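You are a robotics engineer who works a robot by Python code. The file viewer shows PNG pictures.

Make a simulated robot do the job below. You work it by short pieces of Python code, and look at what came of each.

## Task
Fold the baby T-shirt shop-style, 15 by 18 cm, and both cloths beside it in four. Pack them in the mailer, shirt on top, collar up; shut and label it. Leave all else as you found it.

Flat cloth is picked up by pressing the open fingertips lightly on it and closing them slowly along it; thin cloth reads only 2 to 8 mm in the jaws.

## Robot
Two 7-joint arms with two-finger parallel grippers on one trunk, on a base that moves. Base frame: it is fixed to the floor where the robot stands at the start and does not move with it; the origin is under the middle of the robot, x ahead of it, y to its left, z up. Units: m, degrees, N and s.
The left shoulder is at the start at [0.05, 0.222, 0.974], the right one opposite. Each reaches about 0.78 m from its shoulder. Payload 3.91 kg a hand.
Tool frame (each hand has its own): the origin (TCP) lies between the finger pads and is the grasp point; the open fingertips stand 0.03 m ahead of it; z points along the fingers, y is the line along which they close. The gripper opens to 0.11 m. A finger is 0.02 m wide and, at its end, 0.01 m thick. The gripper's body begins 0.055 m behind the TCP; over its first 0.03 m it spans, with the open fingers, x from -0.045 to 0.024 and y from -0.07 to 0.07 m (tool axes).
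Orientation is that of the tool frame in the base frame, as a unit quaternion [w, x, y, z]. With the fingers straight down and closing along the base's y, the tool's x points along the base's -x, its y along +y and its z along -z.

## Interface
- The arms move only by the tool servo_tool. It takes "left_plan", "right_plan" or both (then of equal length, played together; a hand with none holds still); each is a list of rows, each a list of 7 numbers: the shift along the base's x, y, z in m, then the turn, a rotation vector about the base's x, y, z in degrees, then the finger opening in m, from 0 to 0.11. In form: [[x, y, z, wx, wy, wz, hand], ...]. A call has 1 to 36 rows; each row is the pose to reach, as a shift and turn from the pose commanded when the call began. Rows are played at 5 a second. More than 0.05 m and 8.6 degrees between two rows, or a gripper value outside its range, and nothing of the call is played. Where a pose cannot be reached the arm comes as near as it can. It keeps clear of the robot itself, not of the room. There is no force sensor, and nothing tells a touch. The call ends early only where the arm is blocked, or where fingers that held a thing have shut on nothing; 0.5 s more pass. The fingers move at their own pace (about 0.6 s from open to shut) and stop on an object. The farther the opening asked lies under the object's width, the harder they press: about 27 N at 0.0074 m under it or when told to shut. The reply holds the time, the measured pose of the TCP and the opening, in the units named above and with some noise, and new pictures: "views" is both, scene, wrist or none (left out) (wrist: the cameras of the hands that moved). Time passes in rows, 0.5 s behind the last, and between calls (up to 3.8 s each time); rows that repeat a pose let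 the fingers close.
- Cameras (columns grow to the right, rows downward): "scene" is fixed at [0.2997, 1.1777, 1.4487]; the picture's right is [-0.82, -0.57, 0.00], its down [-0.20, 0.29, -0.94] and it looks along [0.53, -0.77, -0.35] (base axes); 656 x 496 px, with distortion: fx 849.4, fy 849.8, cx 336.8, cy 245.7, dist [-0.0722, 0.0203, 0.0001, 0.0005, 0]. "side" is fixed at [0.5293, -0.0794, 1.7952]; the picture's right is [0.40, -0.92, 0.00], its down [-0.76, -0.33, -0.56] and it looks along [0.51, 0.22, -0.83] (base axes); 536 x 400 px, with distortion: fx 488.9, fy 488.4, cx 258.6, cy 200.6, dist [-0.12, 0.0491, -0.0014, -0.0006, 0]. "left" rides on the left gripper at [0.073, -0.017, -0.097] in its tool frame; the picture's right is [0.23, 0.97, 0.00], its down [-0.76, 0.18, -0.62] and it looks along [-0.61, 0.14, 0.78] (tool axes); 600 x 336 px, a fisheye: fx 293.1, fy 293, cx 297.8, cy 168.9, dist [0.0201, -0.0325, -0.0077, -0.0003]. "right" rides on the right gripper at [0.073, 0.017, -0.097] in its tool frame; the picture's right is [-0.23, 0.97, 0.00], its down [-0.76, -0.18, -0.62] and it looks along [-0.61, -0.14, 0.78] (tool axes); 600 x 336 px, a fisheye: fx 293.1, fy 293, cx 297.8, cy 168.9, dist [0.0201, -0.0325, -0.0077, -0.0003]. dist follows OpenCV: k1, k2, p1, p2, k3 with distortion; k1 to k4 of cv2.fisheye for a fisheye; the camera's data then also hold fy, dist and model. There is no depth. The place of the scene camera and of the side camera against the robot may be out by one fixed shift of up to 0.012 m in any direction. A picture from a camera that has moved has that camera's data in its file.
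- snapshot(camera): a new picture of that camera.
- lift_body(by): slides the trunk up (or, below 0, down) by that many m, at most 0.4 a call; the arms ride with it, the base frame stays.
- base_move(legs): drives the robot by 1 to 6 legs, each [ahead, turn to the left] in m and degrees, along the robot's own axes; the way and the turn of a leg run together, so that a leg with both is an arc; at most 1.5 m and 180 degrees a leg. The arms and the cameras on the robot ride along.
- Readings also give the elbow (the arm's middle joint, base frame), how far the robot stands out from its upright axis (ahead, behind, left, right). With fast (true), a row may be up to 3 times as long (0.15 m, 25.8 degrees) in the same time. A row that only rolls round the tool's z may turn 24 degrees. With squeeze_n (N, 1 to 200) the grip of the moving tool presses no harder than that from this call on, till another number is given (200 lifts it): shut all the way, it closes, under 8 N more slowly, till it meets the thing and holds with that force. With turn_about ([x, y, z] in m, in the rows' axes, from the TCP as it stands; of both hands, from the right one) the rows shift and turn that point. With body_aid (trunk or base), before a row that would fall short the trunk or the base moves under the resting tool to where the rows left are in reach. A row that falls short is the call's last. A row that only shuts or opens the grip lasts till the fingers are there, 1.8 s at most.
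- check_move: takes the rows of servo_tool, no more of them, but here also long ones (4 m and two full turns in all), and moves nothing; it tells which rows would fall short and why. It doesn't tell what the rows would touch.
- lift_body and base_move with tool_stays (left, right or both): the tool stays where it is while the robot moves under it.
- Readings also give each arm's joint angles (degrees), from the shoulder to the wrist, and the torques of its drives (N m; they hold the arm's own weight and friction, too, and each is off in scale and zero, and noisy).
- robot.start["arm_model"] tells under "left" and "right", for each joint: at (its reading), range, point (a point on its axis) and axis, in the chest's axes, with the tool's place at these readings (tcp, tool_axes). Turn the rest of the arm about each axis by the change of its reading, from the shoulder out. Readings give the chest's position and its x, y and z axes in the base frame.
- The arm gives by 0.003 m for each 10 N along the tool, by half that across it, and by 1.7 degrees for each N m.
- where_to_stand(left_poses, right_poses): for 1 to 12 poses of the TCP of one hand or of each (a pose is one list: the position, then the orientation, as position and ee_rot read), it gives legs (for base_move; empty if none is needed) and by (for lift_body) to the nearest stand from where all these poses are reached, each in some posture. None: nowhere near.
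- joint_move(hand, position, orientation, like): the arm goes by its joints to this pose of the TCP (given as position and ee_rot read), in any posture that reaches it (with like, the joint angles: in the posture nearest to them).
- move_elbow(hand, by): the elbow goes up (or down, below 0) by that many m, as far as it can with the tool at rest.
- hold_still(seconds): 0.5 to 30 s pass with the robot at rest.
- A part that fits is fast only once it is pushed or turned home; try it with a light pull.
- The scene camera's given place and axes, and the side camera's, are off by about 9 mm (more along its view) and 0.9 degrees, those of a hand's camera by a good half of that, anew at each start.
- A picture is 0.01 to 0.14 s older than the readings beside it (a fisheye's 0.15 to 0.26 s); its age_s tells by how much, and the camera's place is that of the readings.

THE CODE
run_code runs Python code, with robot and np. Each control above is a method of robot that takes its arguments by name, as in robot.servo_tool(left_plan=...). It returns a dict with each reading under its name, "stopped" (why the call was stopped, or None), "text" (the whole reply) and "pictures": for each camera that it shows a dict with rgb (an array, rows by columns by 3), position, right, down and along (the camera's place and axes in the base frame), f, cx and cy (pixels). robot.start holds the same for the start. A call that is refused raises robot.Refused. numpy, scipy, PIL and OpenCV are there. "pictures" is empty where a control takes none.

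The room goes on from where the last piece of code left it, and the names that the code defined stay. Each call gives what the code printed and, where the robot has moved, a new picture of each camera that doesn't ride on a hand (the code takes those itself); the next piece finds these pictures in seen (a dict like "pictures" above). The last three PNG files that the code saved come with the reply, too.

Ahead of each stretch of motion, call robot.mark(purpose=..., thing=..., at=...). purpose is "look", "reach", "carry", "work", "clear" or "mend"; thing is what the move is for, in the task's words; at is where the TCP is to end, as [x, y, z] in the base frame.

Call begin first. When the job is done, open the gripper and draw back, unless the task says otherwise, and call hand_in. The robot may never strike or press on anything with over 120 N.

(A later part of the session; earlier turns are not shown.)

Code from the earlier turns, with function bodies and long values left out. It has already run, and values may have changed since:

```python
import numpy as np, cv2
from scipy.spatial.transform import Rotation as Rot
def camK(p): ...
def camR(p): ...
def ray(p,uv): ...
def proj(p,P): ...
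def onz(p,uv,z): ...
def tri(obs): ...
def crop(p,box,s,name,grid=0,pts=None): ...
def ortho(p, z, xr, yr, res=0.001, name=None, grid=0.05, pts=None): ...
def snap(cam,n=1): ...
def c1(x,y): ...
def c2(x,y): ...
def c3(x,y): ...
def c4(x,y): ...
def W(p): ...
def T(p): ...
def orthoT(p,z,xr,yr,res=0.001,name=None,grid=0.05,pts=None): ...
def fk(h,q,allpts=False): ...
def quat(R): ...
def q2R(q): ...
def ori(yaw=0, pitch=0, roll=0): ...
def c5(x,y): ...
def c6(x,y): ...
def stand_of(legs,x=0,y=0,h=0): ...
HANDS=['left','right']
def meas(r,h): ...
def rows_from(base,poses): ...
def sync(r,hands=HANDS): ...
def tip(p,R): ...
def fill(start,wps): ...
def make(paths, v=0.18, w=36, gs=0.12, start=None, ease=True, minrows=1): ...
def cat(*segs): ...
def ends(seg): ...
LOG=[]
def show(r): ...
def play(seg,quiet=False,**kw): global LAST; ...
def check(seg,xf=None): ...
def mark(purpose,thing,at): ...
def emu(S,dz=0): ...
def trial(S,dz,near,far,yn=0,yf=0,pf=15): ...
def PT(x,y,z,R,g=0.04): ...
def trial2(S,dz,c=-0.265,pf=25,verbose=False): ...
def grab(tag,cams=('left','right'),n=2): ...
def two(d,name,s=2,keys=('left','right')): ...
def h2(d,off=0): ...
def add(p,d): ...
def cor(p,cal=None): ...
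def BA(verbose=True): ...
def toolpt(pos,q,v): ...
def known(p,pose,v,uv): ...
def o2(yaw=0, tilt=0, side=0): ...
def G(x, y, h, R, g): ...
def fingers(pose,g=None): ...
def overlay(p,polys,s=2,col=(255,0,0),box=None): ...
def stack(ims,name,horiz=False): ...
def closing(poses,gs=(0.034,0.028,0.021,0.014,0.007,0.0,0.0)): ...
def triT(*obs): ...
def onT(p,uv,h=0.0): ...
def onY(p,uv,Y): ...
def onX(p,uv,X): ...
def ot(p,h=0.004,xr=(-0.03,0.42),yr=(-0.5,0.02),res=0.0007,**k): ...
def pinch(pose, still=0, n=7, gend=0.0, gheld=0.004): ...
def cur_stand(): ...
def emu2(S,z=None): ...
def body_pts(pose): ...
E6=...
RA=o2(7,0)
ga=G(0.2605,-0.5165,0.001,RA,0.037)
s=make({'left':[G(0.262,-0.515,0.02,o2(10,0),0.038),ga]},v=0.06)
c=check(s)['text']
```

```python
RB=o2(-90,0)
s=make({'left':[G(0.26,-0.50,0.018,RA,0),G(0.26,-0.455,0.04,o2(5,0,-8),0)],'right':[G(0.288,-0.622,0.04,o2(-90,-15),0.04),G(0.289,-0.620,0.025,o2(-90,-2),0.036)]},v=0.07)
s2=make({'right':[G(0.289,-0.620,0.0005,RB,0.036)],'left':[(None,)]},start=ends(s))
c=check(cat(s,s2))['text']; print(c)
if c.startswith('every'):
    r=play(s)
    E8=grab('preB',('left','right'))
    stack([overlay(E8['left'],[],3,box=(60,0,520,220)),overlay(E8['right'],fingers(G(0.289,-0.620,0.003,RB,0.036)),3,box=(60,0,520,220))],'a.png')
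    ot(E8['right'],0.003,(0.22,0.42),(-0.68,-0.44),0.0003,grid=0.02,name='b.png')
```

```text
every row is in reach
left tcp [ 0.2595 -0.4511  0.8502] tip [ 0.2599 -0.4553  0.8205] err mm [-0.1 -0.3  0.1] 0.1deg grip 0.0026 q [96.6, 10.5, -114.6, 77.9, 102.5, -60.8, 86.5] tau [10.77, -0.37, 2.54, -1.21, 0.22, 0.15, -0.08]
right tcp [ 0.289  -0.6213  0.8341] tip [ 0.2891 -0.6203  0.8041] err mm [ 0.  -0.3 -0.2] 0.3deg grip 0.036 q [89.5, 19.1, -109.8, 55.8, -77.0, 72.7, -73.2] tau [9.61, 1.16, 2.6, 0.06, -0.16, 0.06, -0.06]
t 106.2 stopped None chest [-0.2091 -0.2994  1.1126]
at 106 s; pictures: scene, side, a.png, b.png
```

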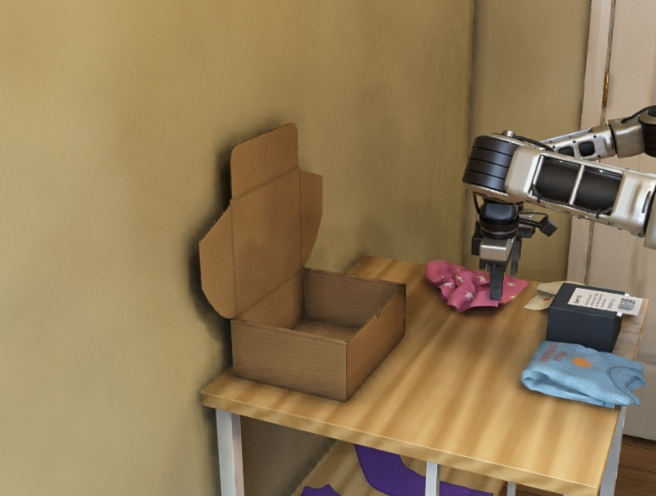

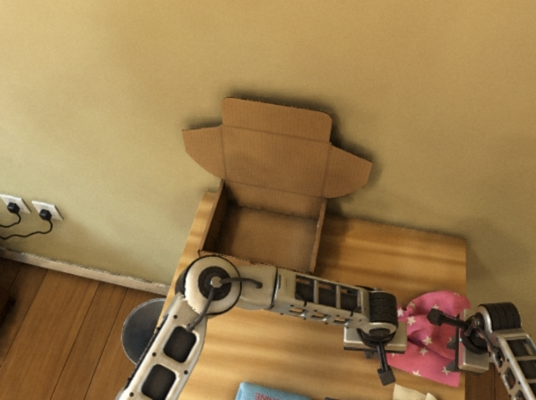

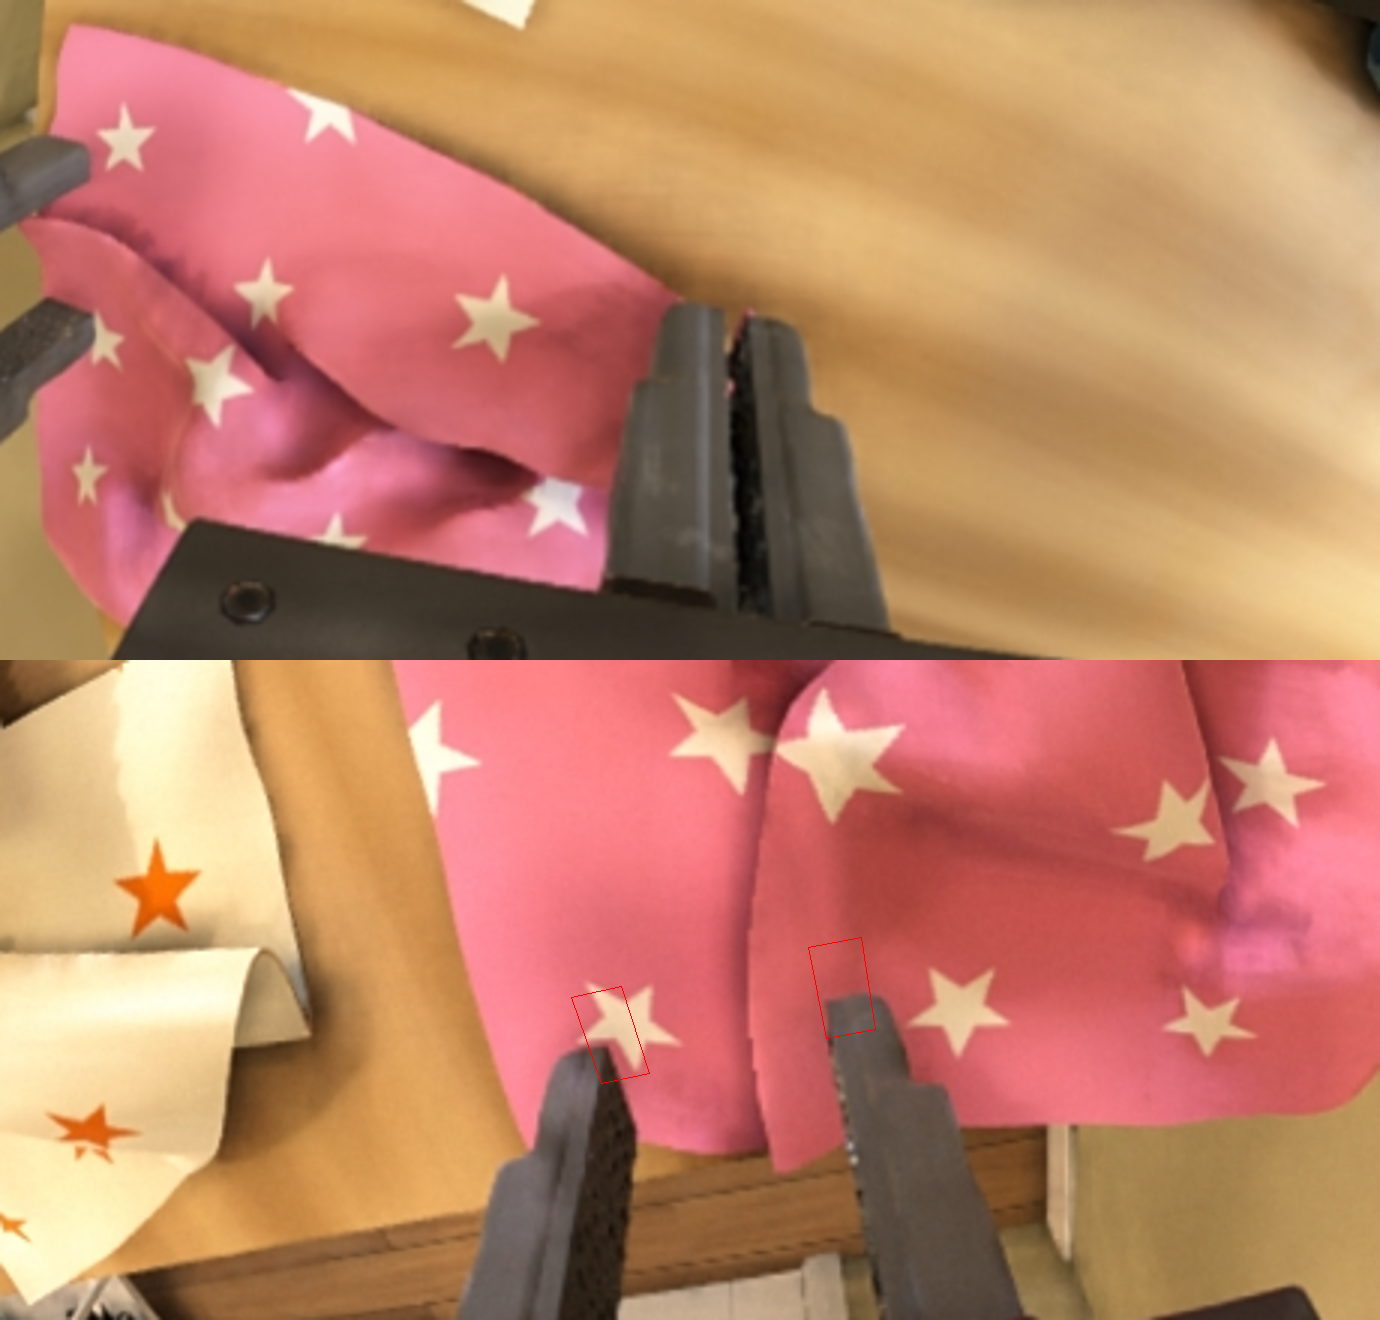

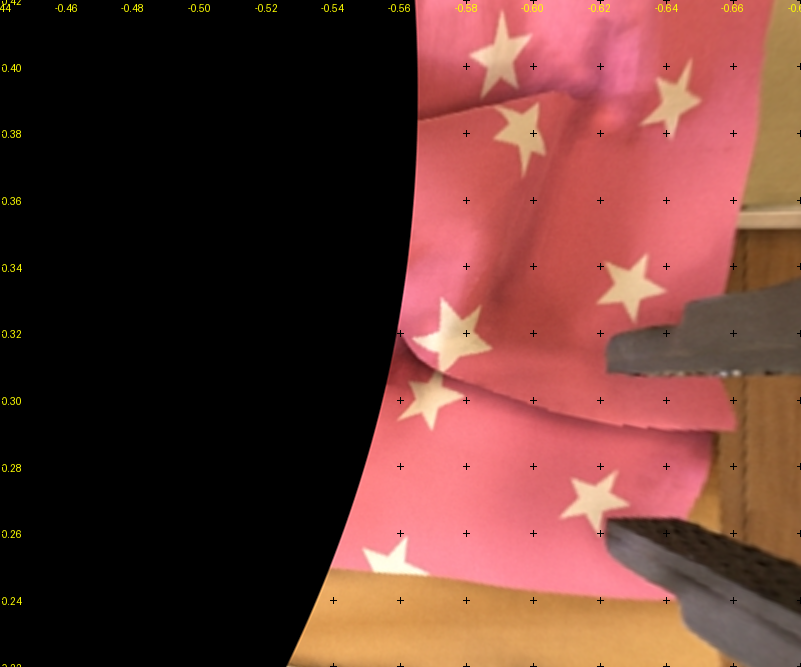

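```python
Bc=onT(E8['left'],(92.3,7.7),0.003); print(Bc, onT(E8['right'],(60+530/3,490/3),0.003))
RB=o2(-5,0)
gb=G(0.2525,-0.616,0.0003,RB,0.036)
s=make({'right':[G(0.27,-0.62,0.04,o2(-50,0),0.036),G(0.253,-0.616,0.022,RB,0.036)]},v=0.07,w=40)
c=check(cat(s,make({'right':[gb]},start=ends(s))))['text']; print(c)
if c.startswith('every'):
    r=play(s)
    E9=grab('preB2',('left','right'))
    stack([overlay(E9['left'],[],3,box=(60,0,520,220)),overlay(E9['right'],fingers(G(0.2525,-0.616,0.003,RB,0.036)),3,box=(60,0,520,220))],'a.png')
    ot(E9['right'],0.003,(0.2,0.36),(-0.68,-0.44),0.0003,grid=0.02,name='b.png')
```

```text
[ 0.2403 -0.6322  0.782 ] [ 0.2407 -0.643   0.782 ]
every row is in reach
left tcp [ 0.2593 -0.4513  0.8501] tip [ 0.2597 -0.4555  0.8204] err mm [-0.4 -0.4  0. ] 0.1deg grip 0.0026 q [96.6, 10.5, -114.6, 77.9, 102.4, -60.7, 86.6] tau [10.34, -0.42, 2.91, -1.34, 0.19, 0.1, -0.1]
right tcp [ 0.253  -0.6162  0.8306] tip [ 0.253  -0.6162  0.8006] err mm [-0.  -0.2 -0.4] 0.2deg grip 0.036 q [89.2, 26.3, -107.4, 71.1, -84.8, 72.9, -148.9] tau [8.81, 0.63, 3.09, -0.13, -0.22, 0.06, 0.0]
t 109.2 stopped None chest [-0.2091 -0.2994  1.1126]
at 109 s; pictures: scene, side, a.png, b.png
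```

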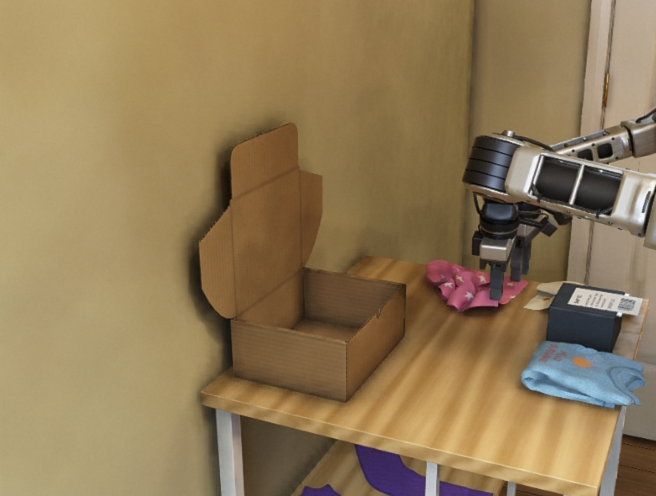

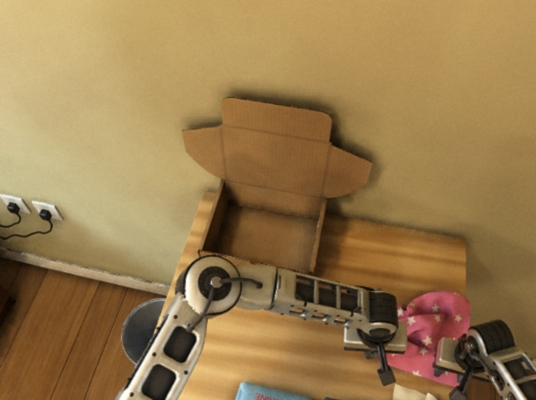

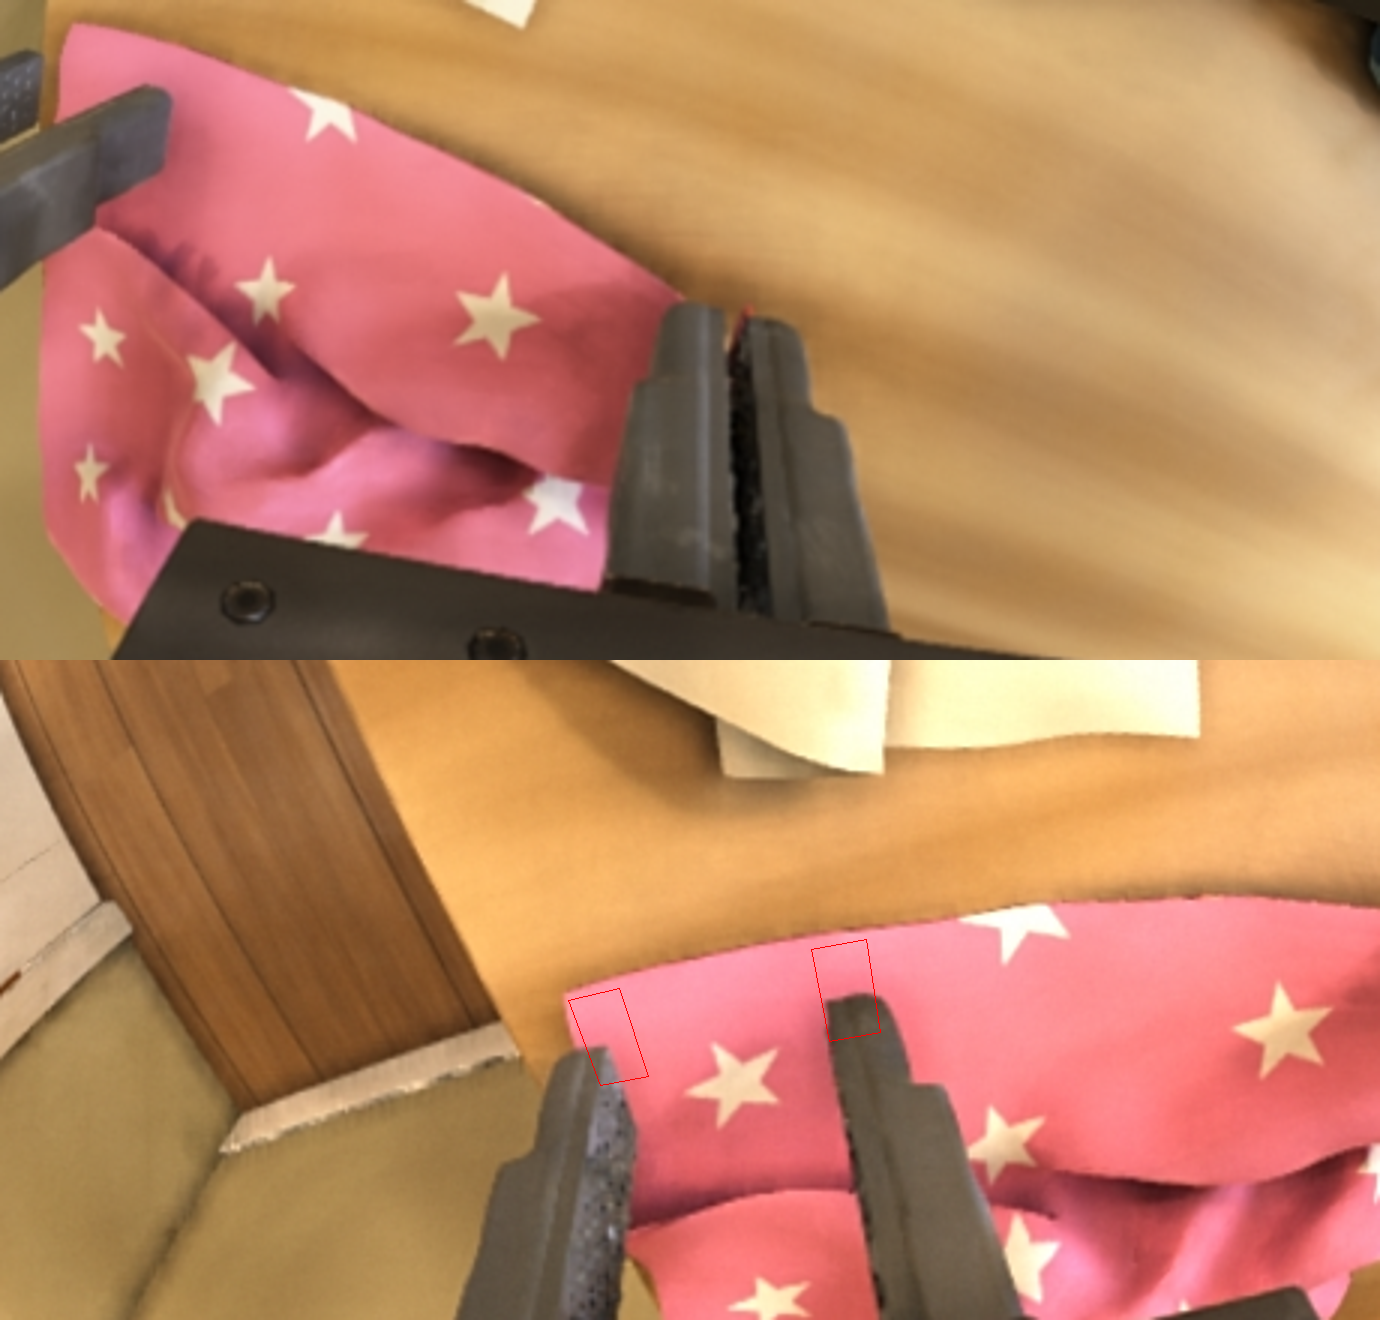

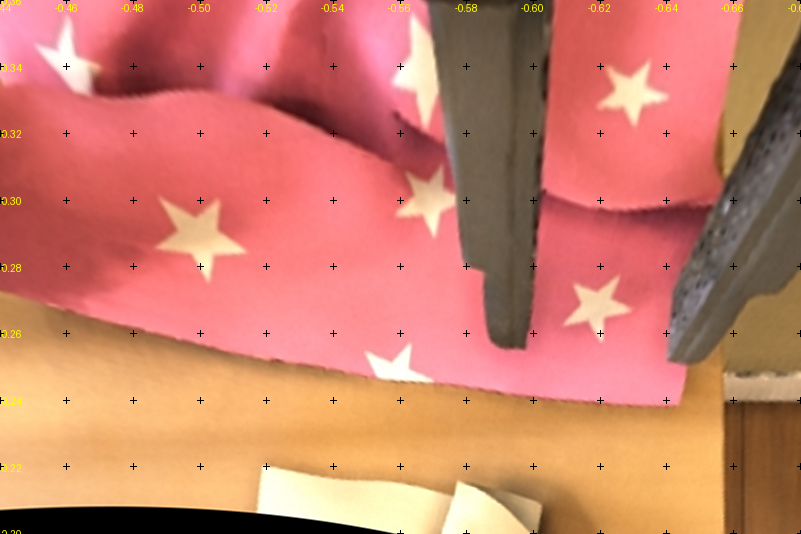

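```python
gb=G(0.2525,-0.6155,0.0005,RB,0.036)
r=play(make({'right':[gb]},v=0.06))
r=play({'right':pinch(gb,1,9,gheld=0.003)})
E10=grab('pinchB',('left','right'))
stack([overlay(E10['left'],[],3,box=(60,0,520,220)),overlay(E10['right'],[],3,box=(60,0,520,220))],'a.png')
```

```text
left tcp [ 0.2589 -0.4511  0.8505] tip [ 0.2593 -0.4553  0.8208] err mm [-0.7 -0.3  0.4] 0.1deg grip 0.0026 q [96.6, 10.5, -114.6, 77.9, 102.4, -60.7, 86.6] tau [10.33, -0.63, 2.8, -1.45, 0.22, 0.13, -0.13]
right tcp [ 0.252  -0.6154  0.8118] tip [ 0.2521 -0.6154  0.7818] err mm [-0.5  0.1  2.3] 0.3deg grip 0.036 q [87.1, 25.6, -107.8, 70.0, -85.8, 71.0, -148.9] tau [7.28, 0.43, 2.29, 0.25, -0.34, -0.18, -0.09]
t 110.1 stopped None chest [-0.2096 -0.2991  1.1127]
left tcp [ 0.2591 -0.4512  0.8503] tip [ 0.2595 -0.4554  0.8206] err mm [-0.6 -0.4  0.2] 0.1deg grip 0.0026 q [96.7, 10.5, -114.6, 77.9, 102.5, -60.8, 86.6] tau [10.45, -0.28, 2.83, -1.5, 0.23, 0.12, -0.1]
right tcp [ 0.2546 -0.6002  0.8118] tip [ 0.2546 -0.6002  0.7818] err mm [ 0.6 -1.2  2.3] 0.2deg grip 0.0026 q [88.1, 23.5, -109.4, 69.9, -84.5, 70.4, -147.1] tau [7.54, 0.34, 2.34, 0.89, 0.08, -0.04, -0.02]
t 112.5 stopped None chest [-0.2095 -0.2994  1.1123]
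at 113 s; pictures: scene, side, a.png
```

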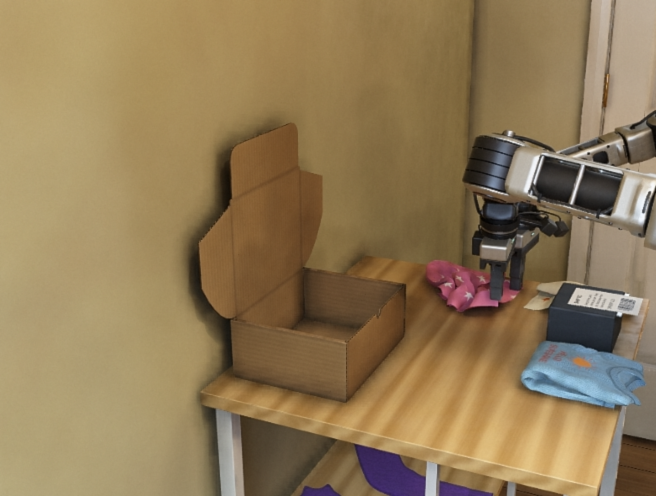

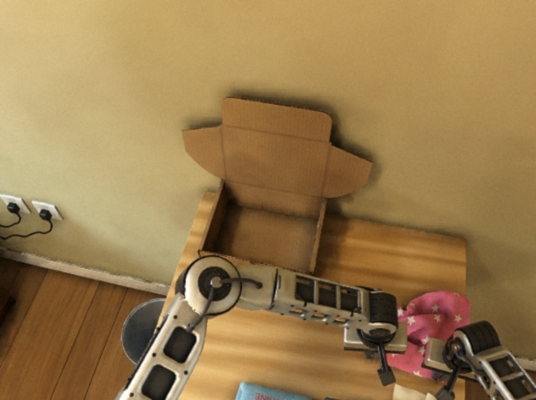

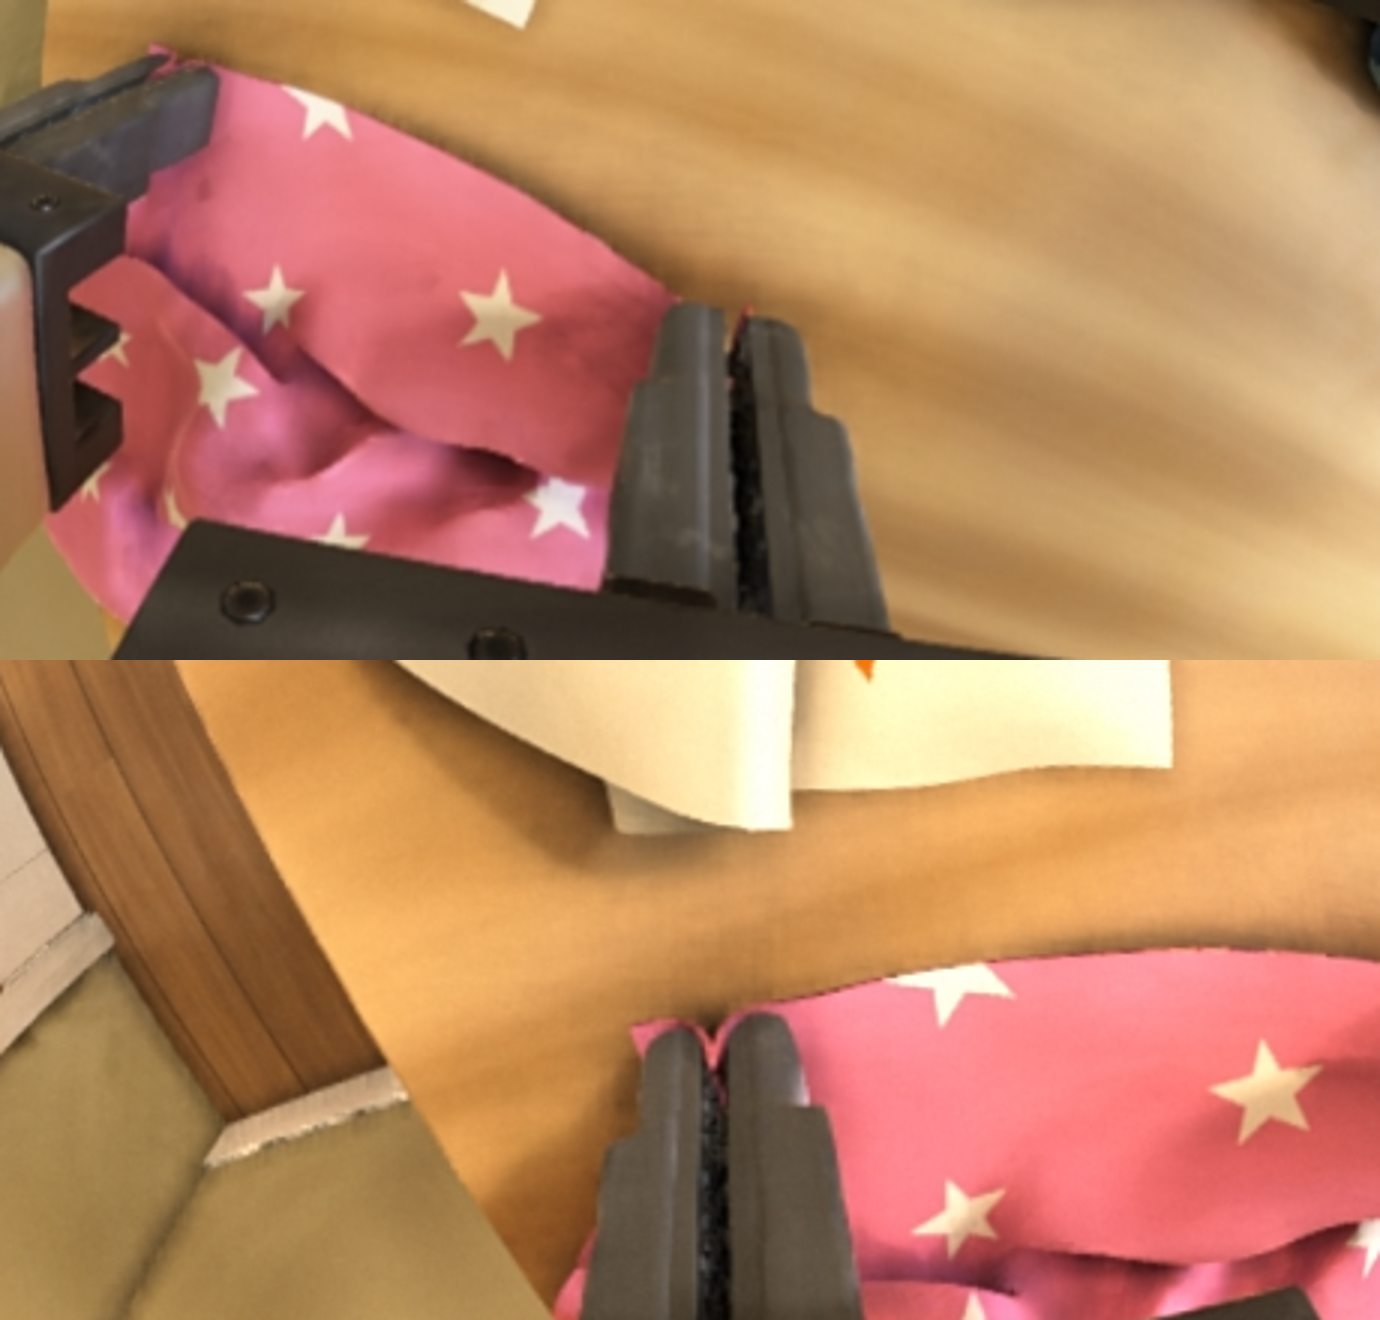

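```python
mark('work','pink cloth',G(0.22,-0.27,0.265,o2(0),0)[0])
s=make({'left':[G(0.262,-0.42,0.10,o2(3,0,-8),0),G(0.26,-0.35,0.20,o2(0,0,-8),0),G(0.225,-0.275,0.265,o2(0,0,-8),0)],
        'right':[G(0.258,-0.568,0.085,o2(-3,0,5),0),G(0.26,-0.501,0.20,o2(0,0,8),0),G(0.225,-0.426,0.265,o2(0,0,8),0)]},v=0.13)
c=check(s)['text']; print(c)
if c.startswith('every'):
    r=play(s)
    F1=grab('hangpink',('left','right','scene','side'))
    two(F1,'a.png'); crop(F1['scene'],(400,150,600,380),5,'b.png',grid=20)
```

```text
every row is in reach
left tcp [ 0.2247 -0.2712  1.075 ] tip [ 0.2247 -0.2754  1.0453] err mm [-0.3 -0.4 -0.1] 0.3deg grip 0.0026 q [125.1, 46.1, -104.6, 107.5, 117.9, -86.0, 77.4] tau [7.14, -2.46, 2.77, -2.55, 0.32, -0.02, -0.14]
right tcp [ 0.225  -0.4301  1.0759] tip [ 0.225  -0.426   1.0462] err mm [-0.   0.1  0.8] 0.1deg grip 0.0026 q [111.8, 12.2, -92.4, 76.4, -64.3, 91.3, -132.5] tau [7.62, 1.92, 3.14, -0.79, -0.06, -0.01, -0.13]
t 115.9 stopped None chest [-0.2091 -0.2995  1.1126]
at 117 s; pictures: scene, side, a.png, b.png
```

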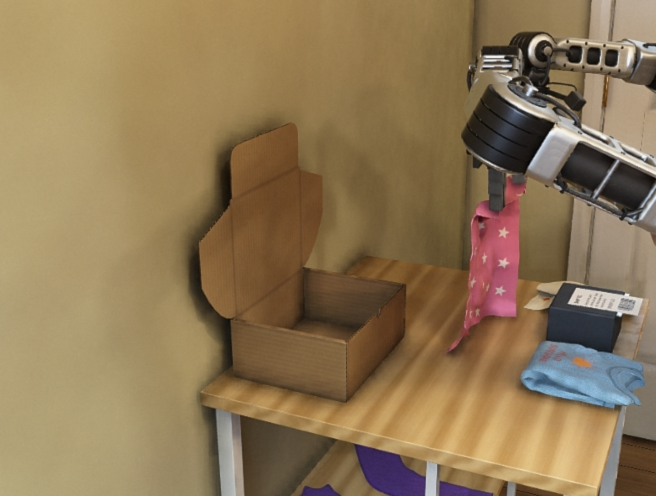

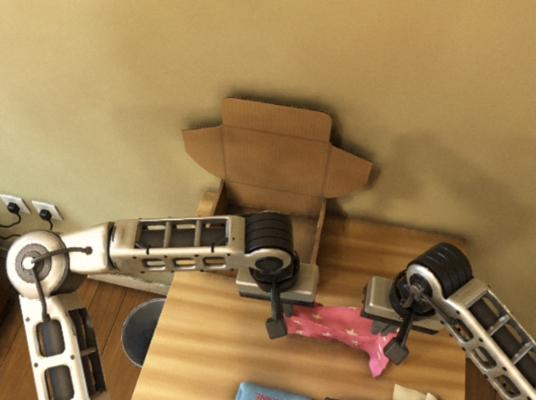

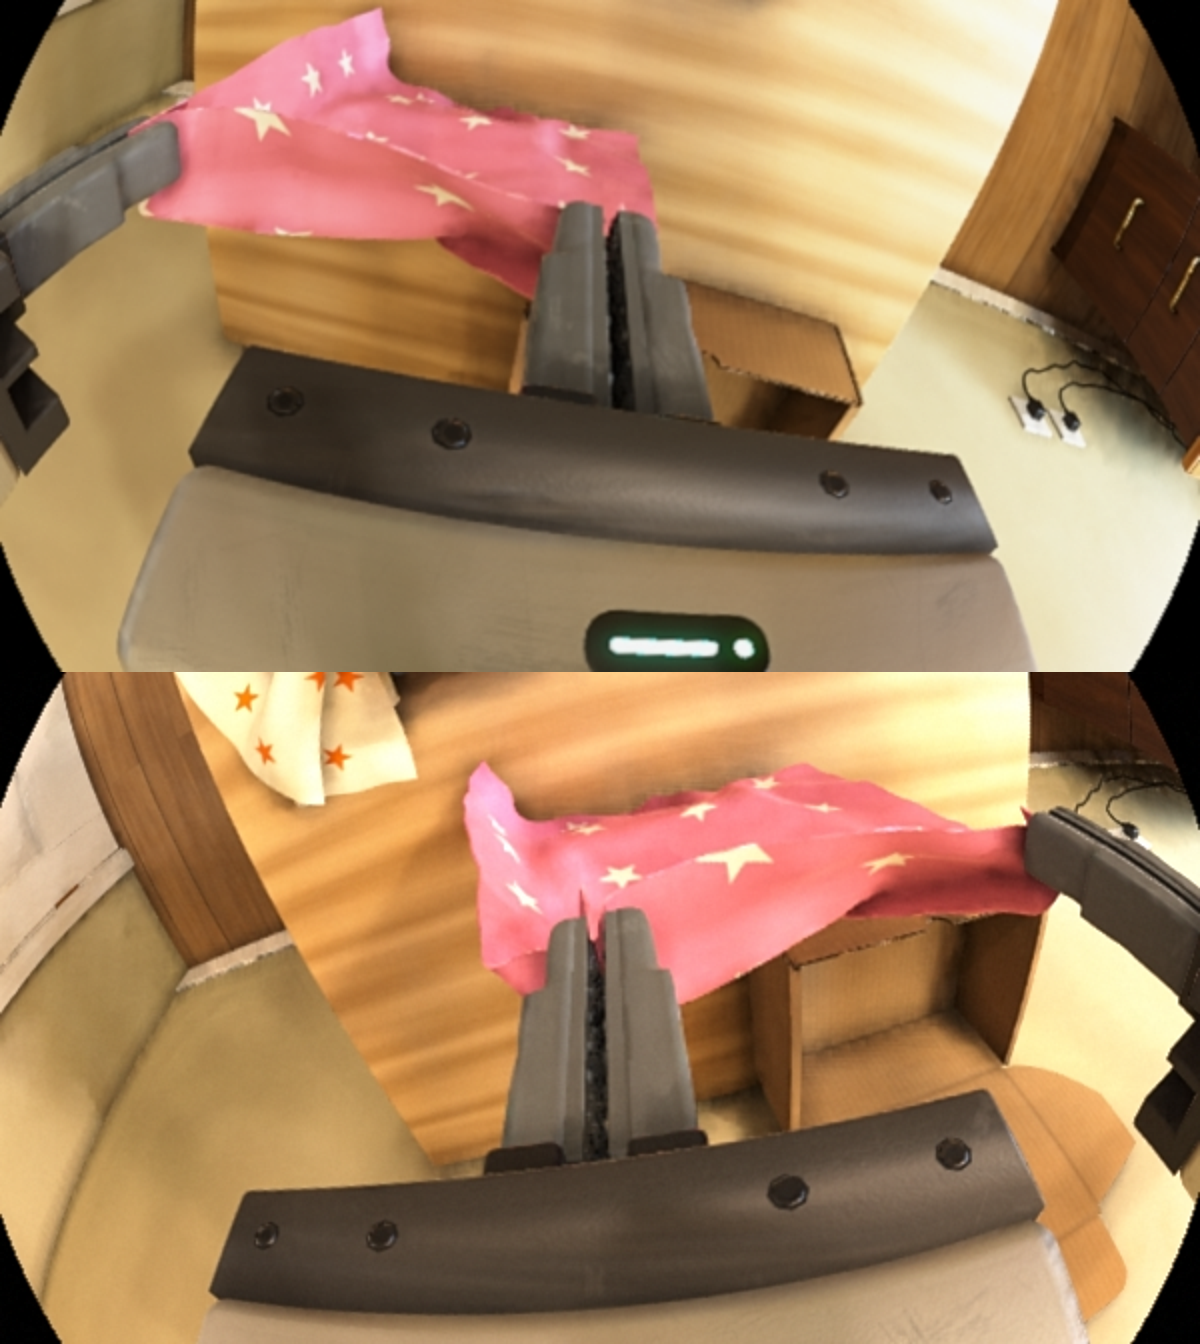

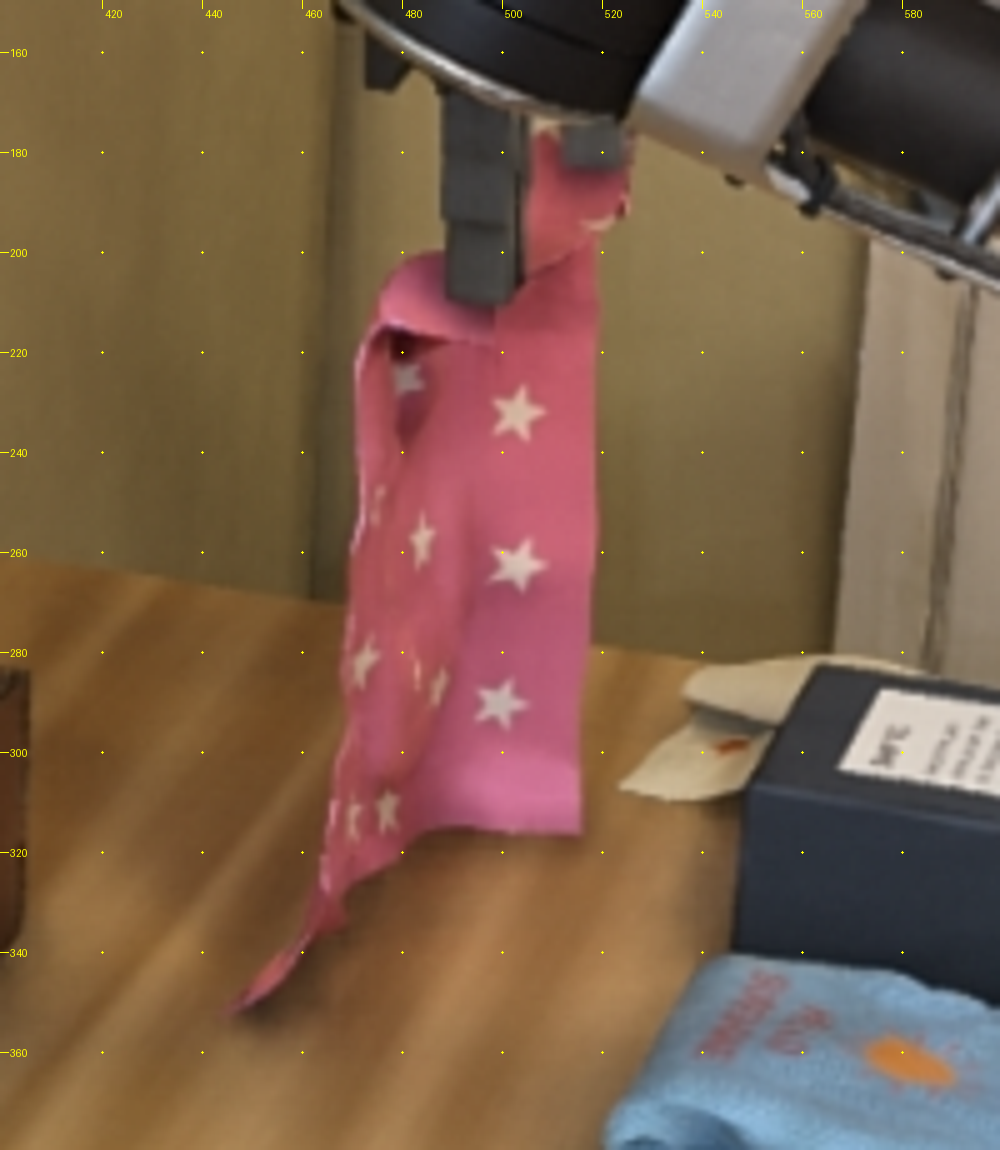

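```python
print('BR',triT((F1['scene'],(515.5,316)),(F1['left'],(190,4.5)),(F1['right'],(242,45))))
print('BL on table',onT(F1['scene'],(446,352),0.002), onY(F1['scene'],(446,352),-0.25))
crop(F1['side'],(260,270,440,400),7,'a.png',grid=20)
stack([overlay(F1['left'],[],4,box=(50,0,360,170)),overlay(F1['right'],[],4,box=(220,20,560,190))],'b.png')
```

```text
BR (array([ 0.2254, -0.4704,  0.7789]), array([1. , 1.1, 1.3]))
BL on table [ 0.2965 -0.2755  0.781 ] [ 0.2889 -0.25    0.7945]
at 117 s; pictures: a.png, b.png
```

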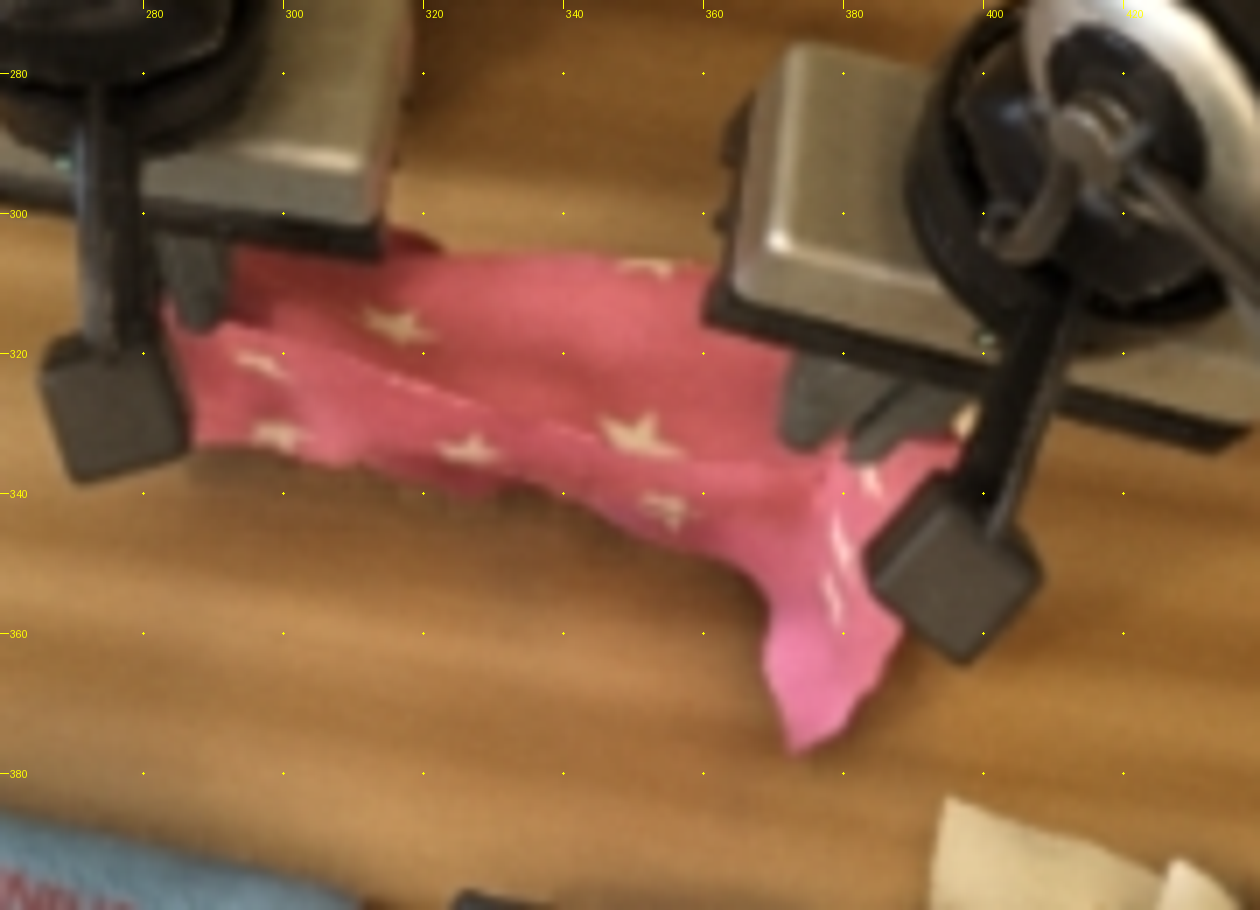

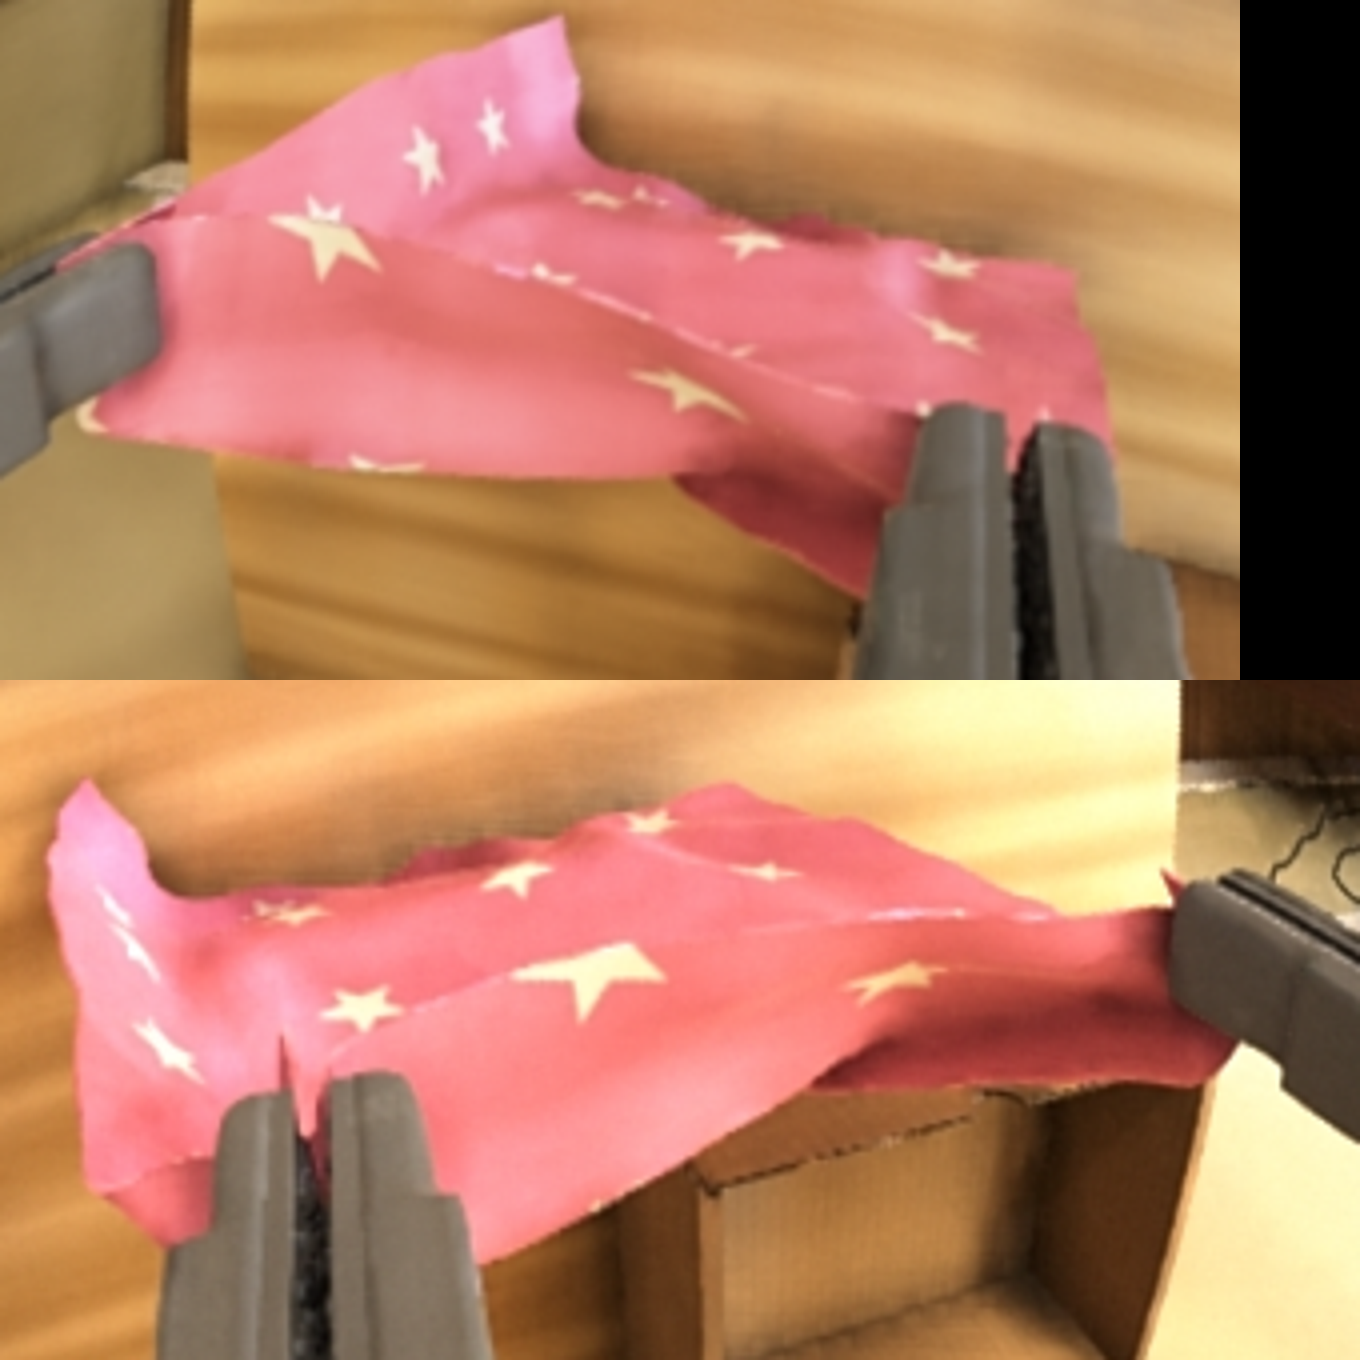

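```python
s=make({'left':[G(0.215,-0.274,0.30,o2(0,-12,-8),0),G(0.185,-0.273,0.315,o2(0,-25,-8),0)],
        'right':[G(0.215,-0.426,0.30,o2(0,-12,8),0),G(0.185,-0.426,0.315,o2(0,-25,8),0)]},v=0.12)
c=check(s)['text']; print(c)
if c.startswith('every'):
    r=play(s)
    F2=grab('hangpink2',('left','right','scene','side'))
    stack([overlay(F2['left'],[],3,box=(50,0,400,200)),overlay(F2['right'],[],3,box=(200,0,560,200))],'a.png'); crop(F2['scene'],(420,130,620,380),5,'b.png',grid=20)
```

```text
every row is in reach
left tcp [ 0.1975 -0.2692  1.1271] tip [ 0.1849 -0.273   1.1002] err mm [-0.1  0.   0.6] 0.2deg grip 0.0026 q [121.8, 41.8, -99.7, 91.4, 140.7, -102.3, 71.6] tau [8.25, -2.77, 2.67, -2.42, 0.6, 0.02, -0.13]
right tcp [ 0.1976 -0.4299  1.1266] tip [ 0.1851 -0.4261  1.0996] err mm [-0.1 -0.1  0.1] 0.4deg grip 0.0026 q [116.6, 0.6, -99.9, 51.7, -41.6, 114.9, -142.2] tau [7.98, 2.91, 2.17, -1.3, 0.06, 0.24, -0.09]
t 118.3 stopped None chest [-0.209  -0.2994  1.1125]
at 120 s; pictures: scene, side, a.png, b.png
```

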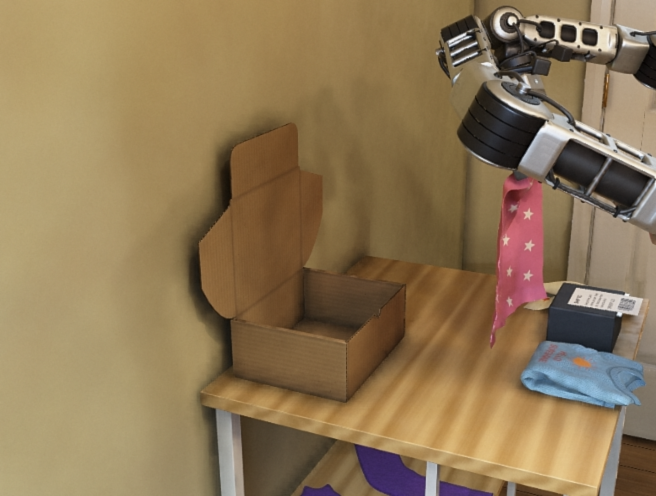

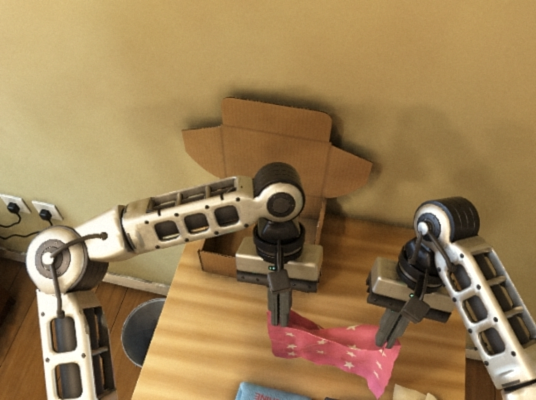

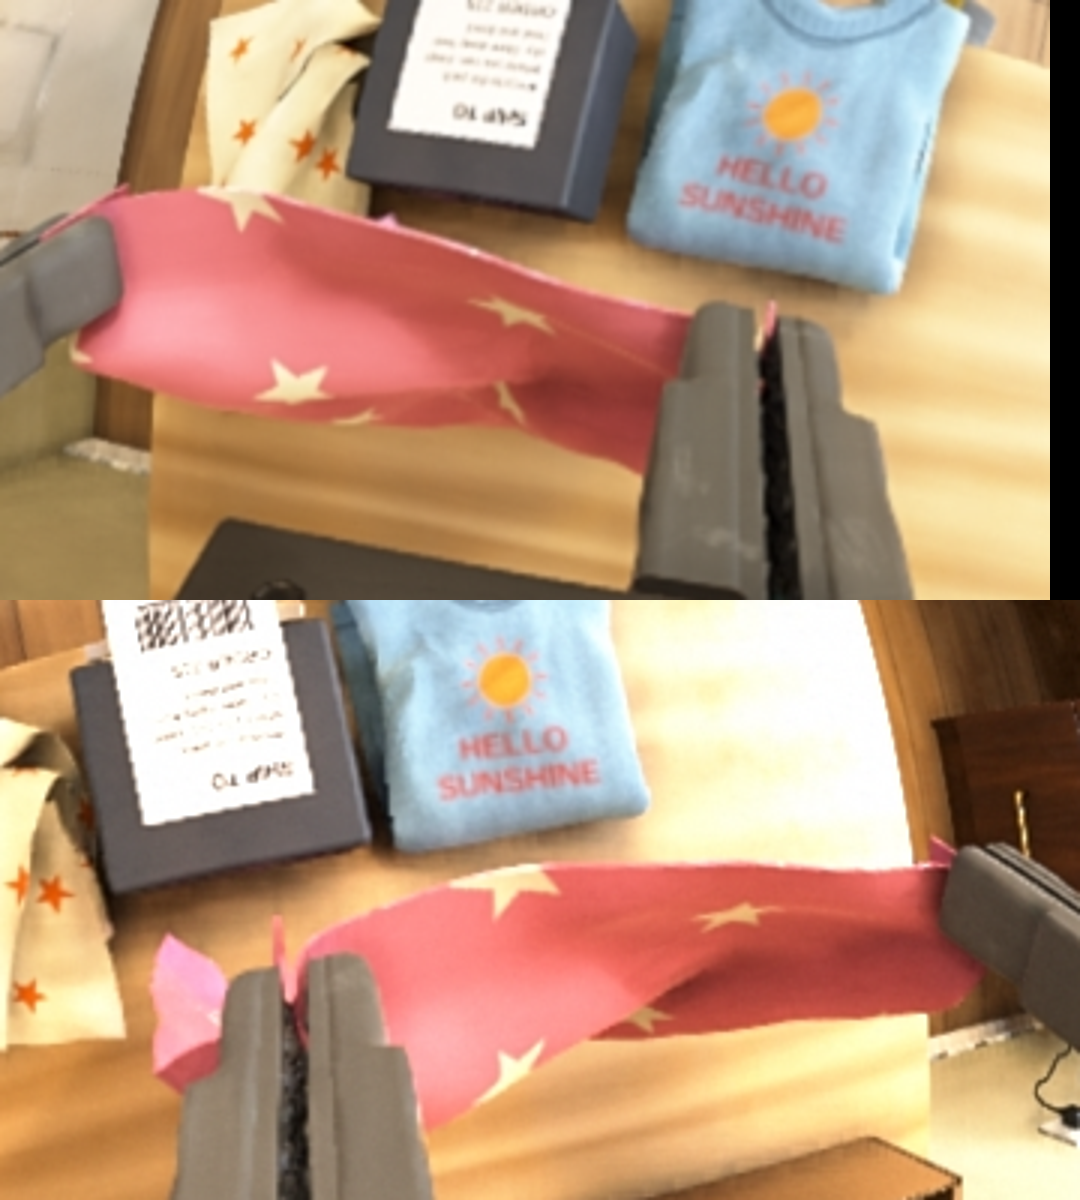

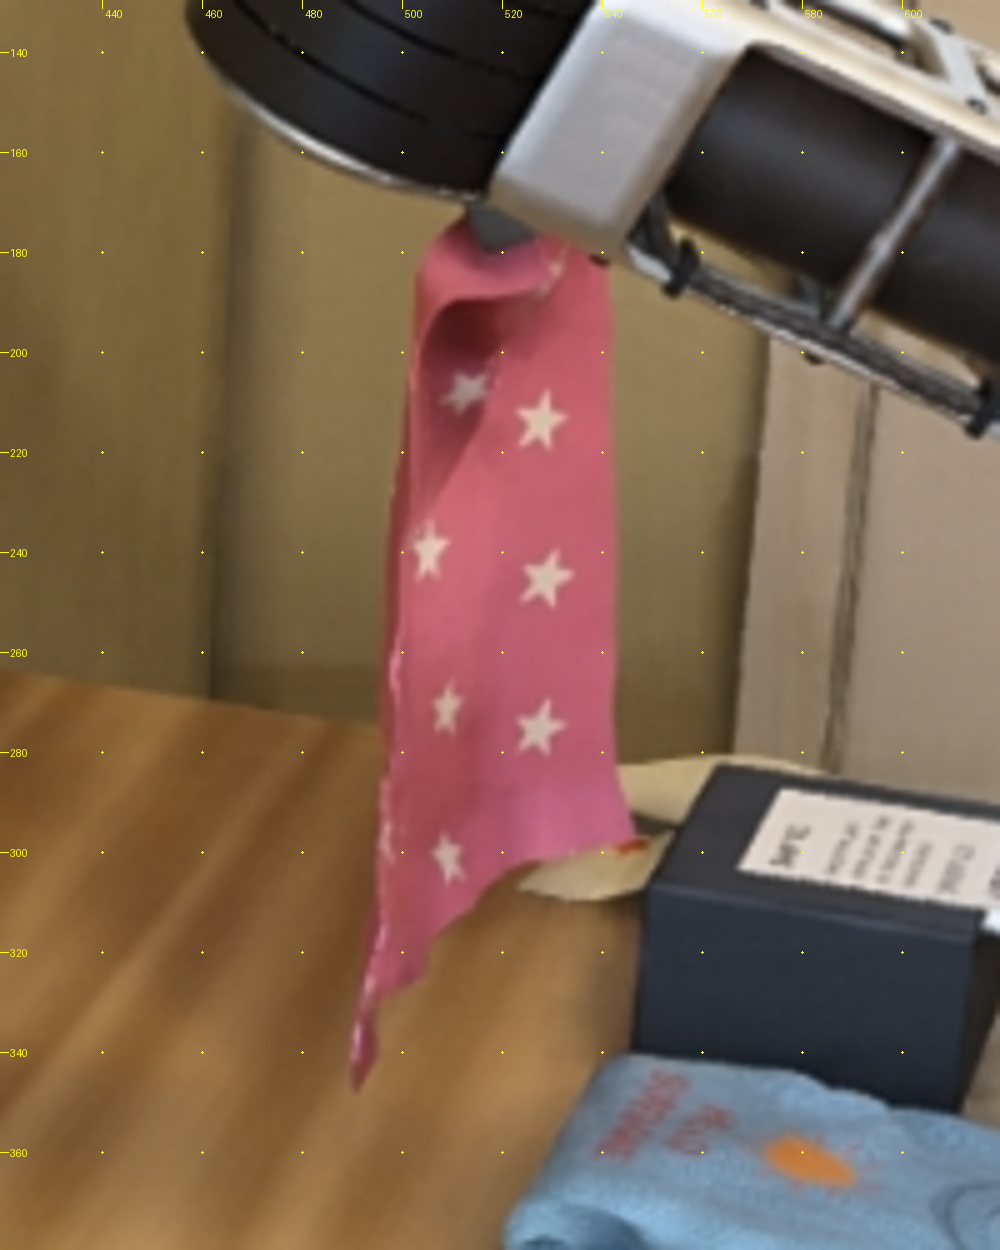

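```python
print('BR',triT((F2['scene'],(546.5,297)),(F2['right'],(255,111.3)),(F2['left'],(180,71))))
print('BL',triT((F2['scene'],(491,348)),(F2['side'],(274,356))), onY(F2['scene'],(491,348),-0.235))
def two_hand(pts,yl,yr,sl=-8,sr=8,g=0,yawl=0,yawr=0):
    return {'left':[G(x,yl,h,o2(yawl,t,sl),g) for x,h,t in pts],'right':[G(x,yr,h,o2(yawr,t,sr),g) for x,h,t in pts]}
s=make(two_hand([(0.17,0.292,-22),(0.215,0.268,-15),(0.28,0.215,-5),(0.335,0.16,0)],-0.273,-0.426),v=0.1)
s2=make(two_hand([(0.32,0.12,0),(0.26,0.06,0),(0.215,0.008,0)],-0.273,-0.426),start=ends(s))
c=check(cat(s,s2))['text']; print(c)
```

```text
BR (array([ 0.1683, -0.4762,  0.8238]), array([3.6, 3.4, 6.8]))
BL (array([ 0.2175, -0.2651,  0.809 ]), array([0.6, 0.6])) [ 0.2109 -0.235   0.8245]
every row is in reach
at 120 s; pictures: scene, side
```

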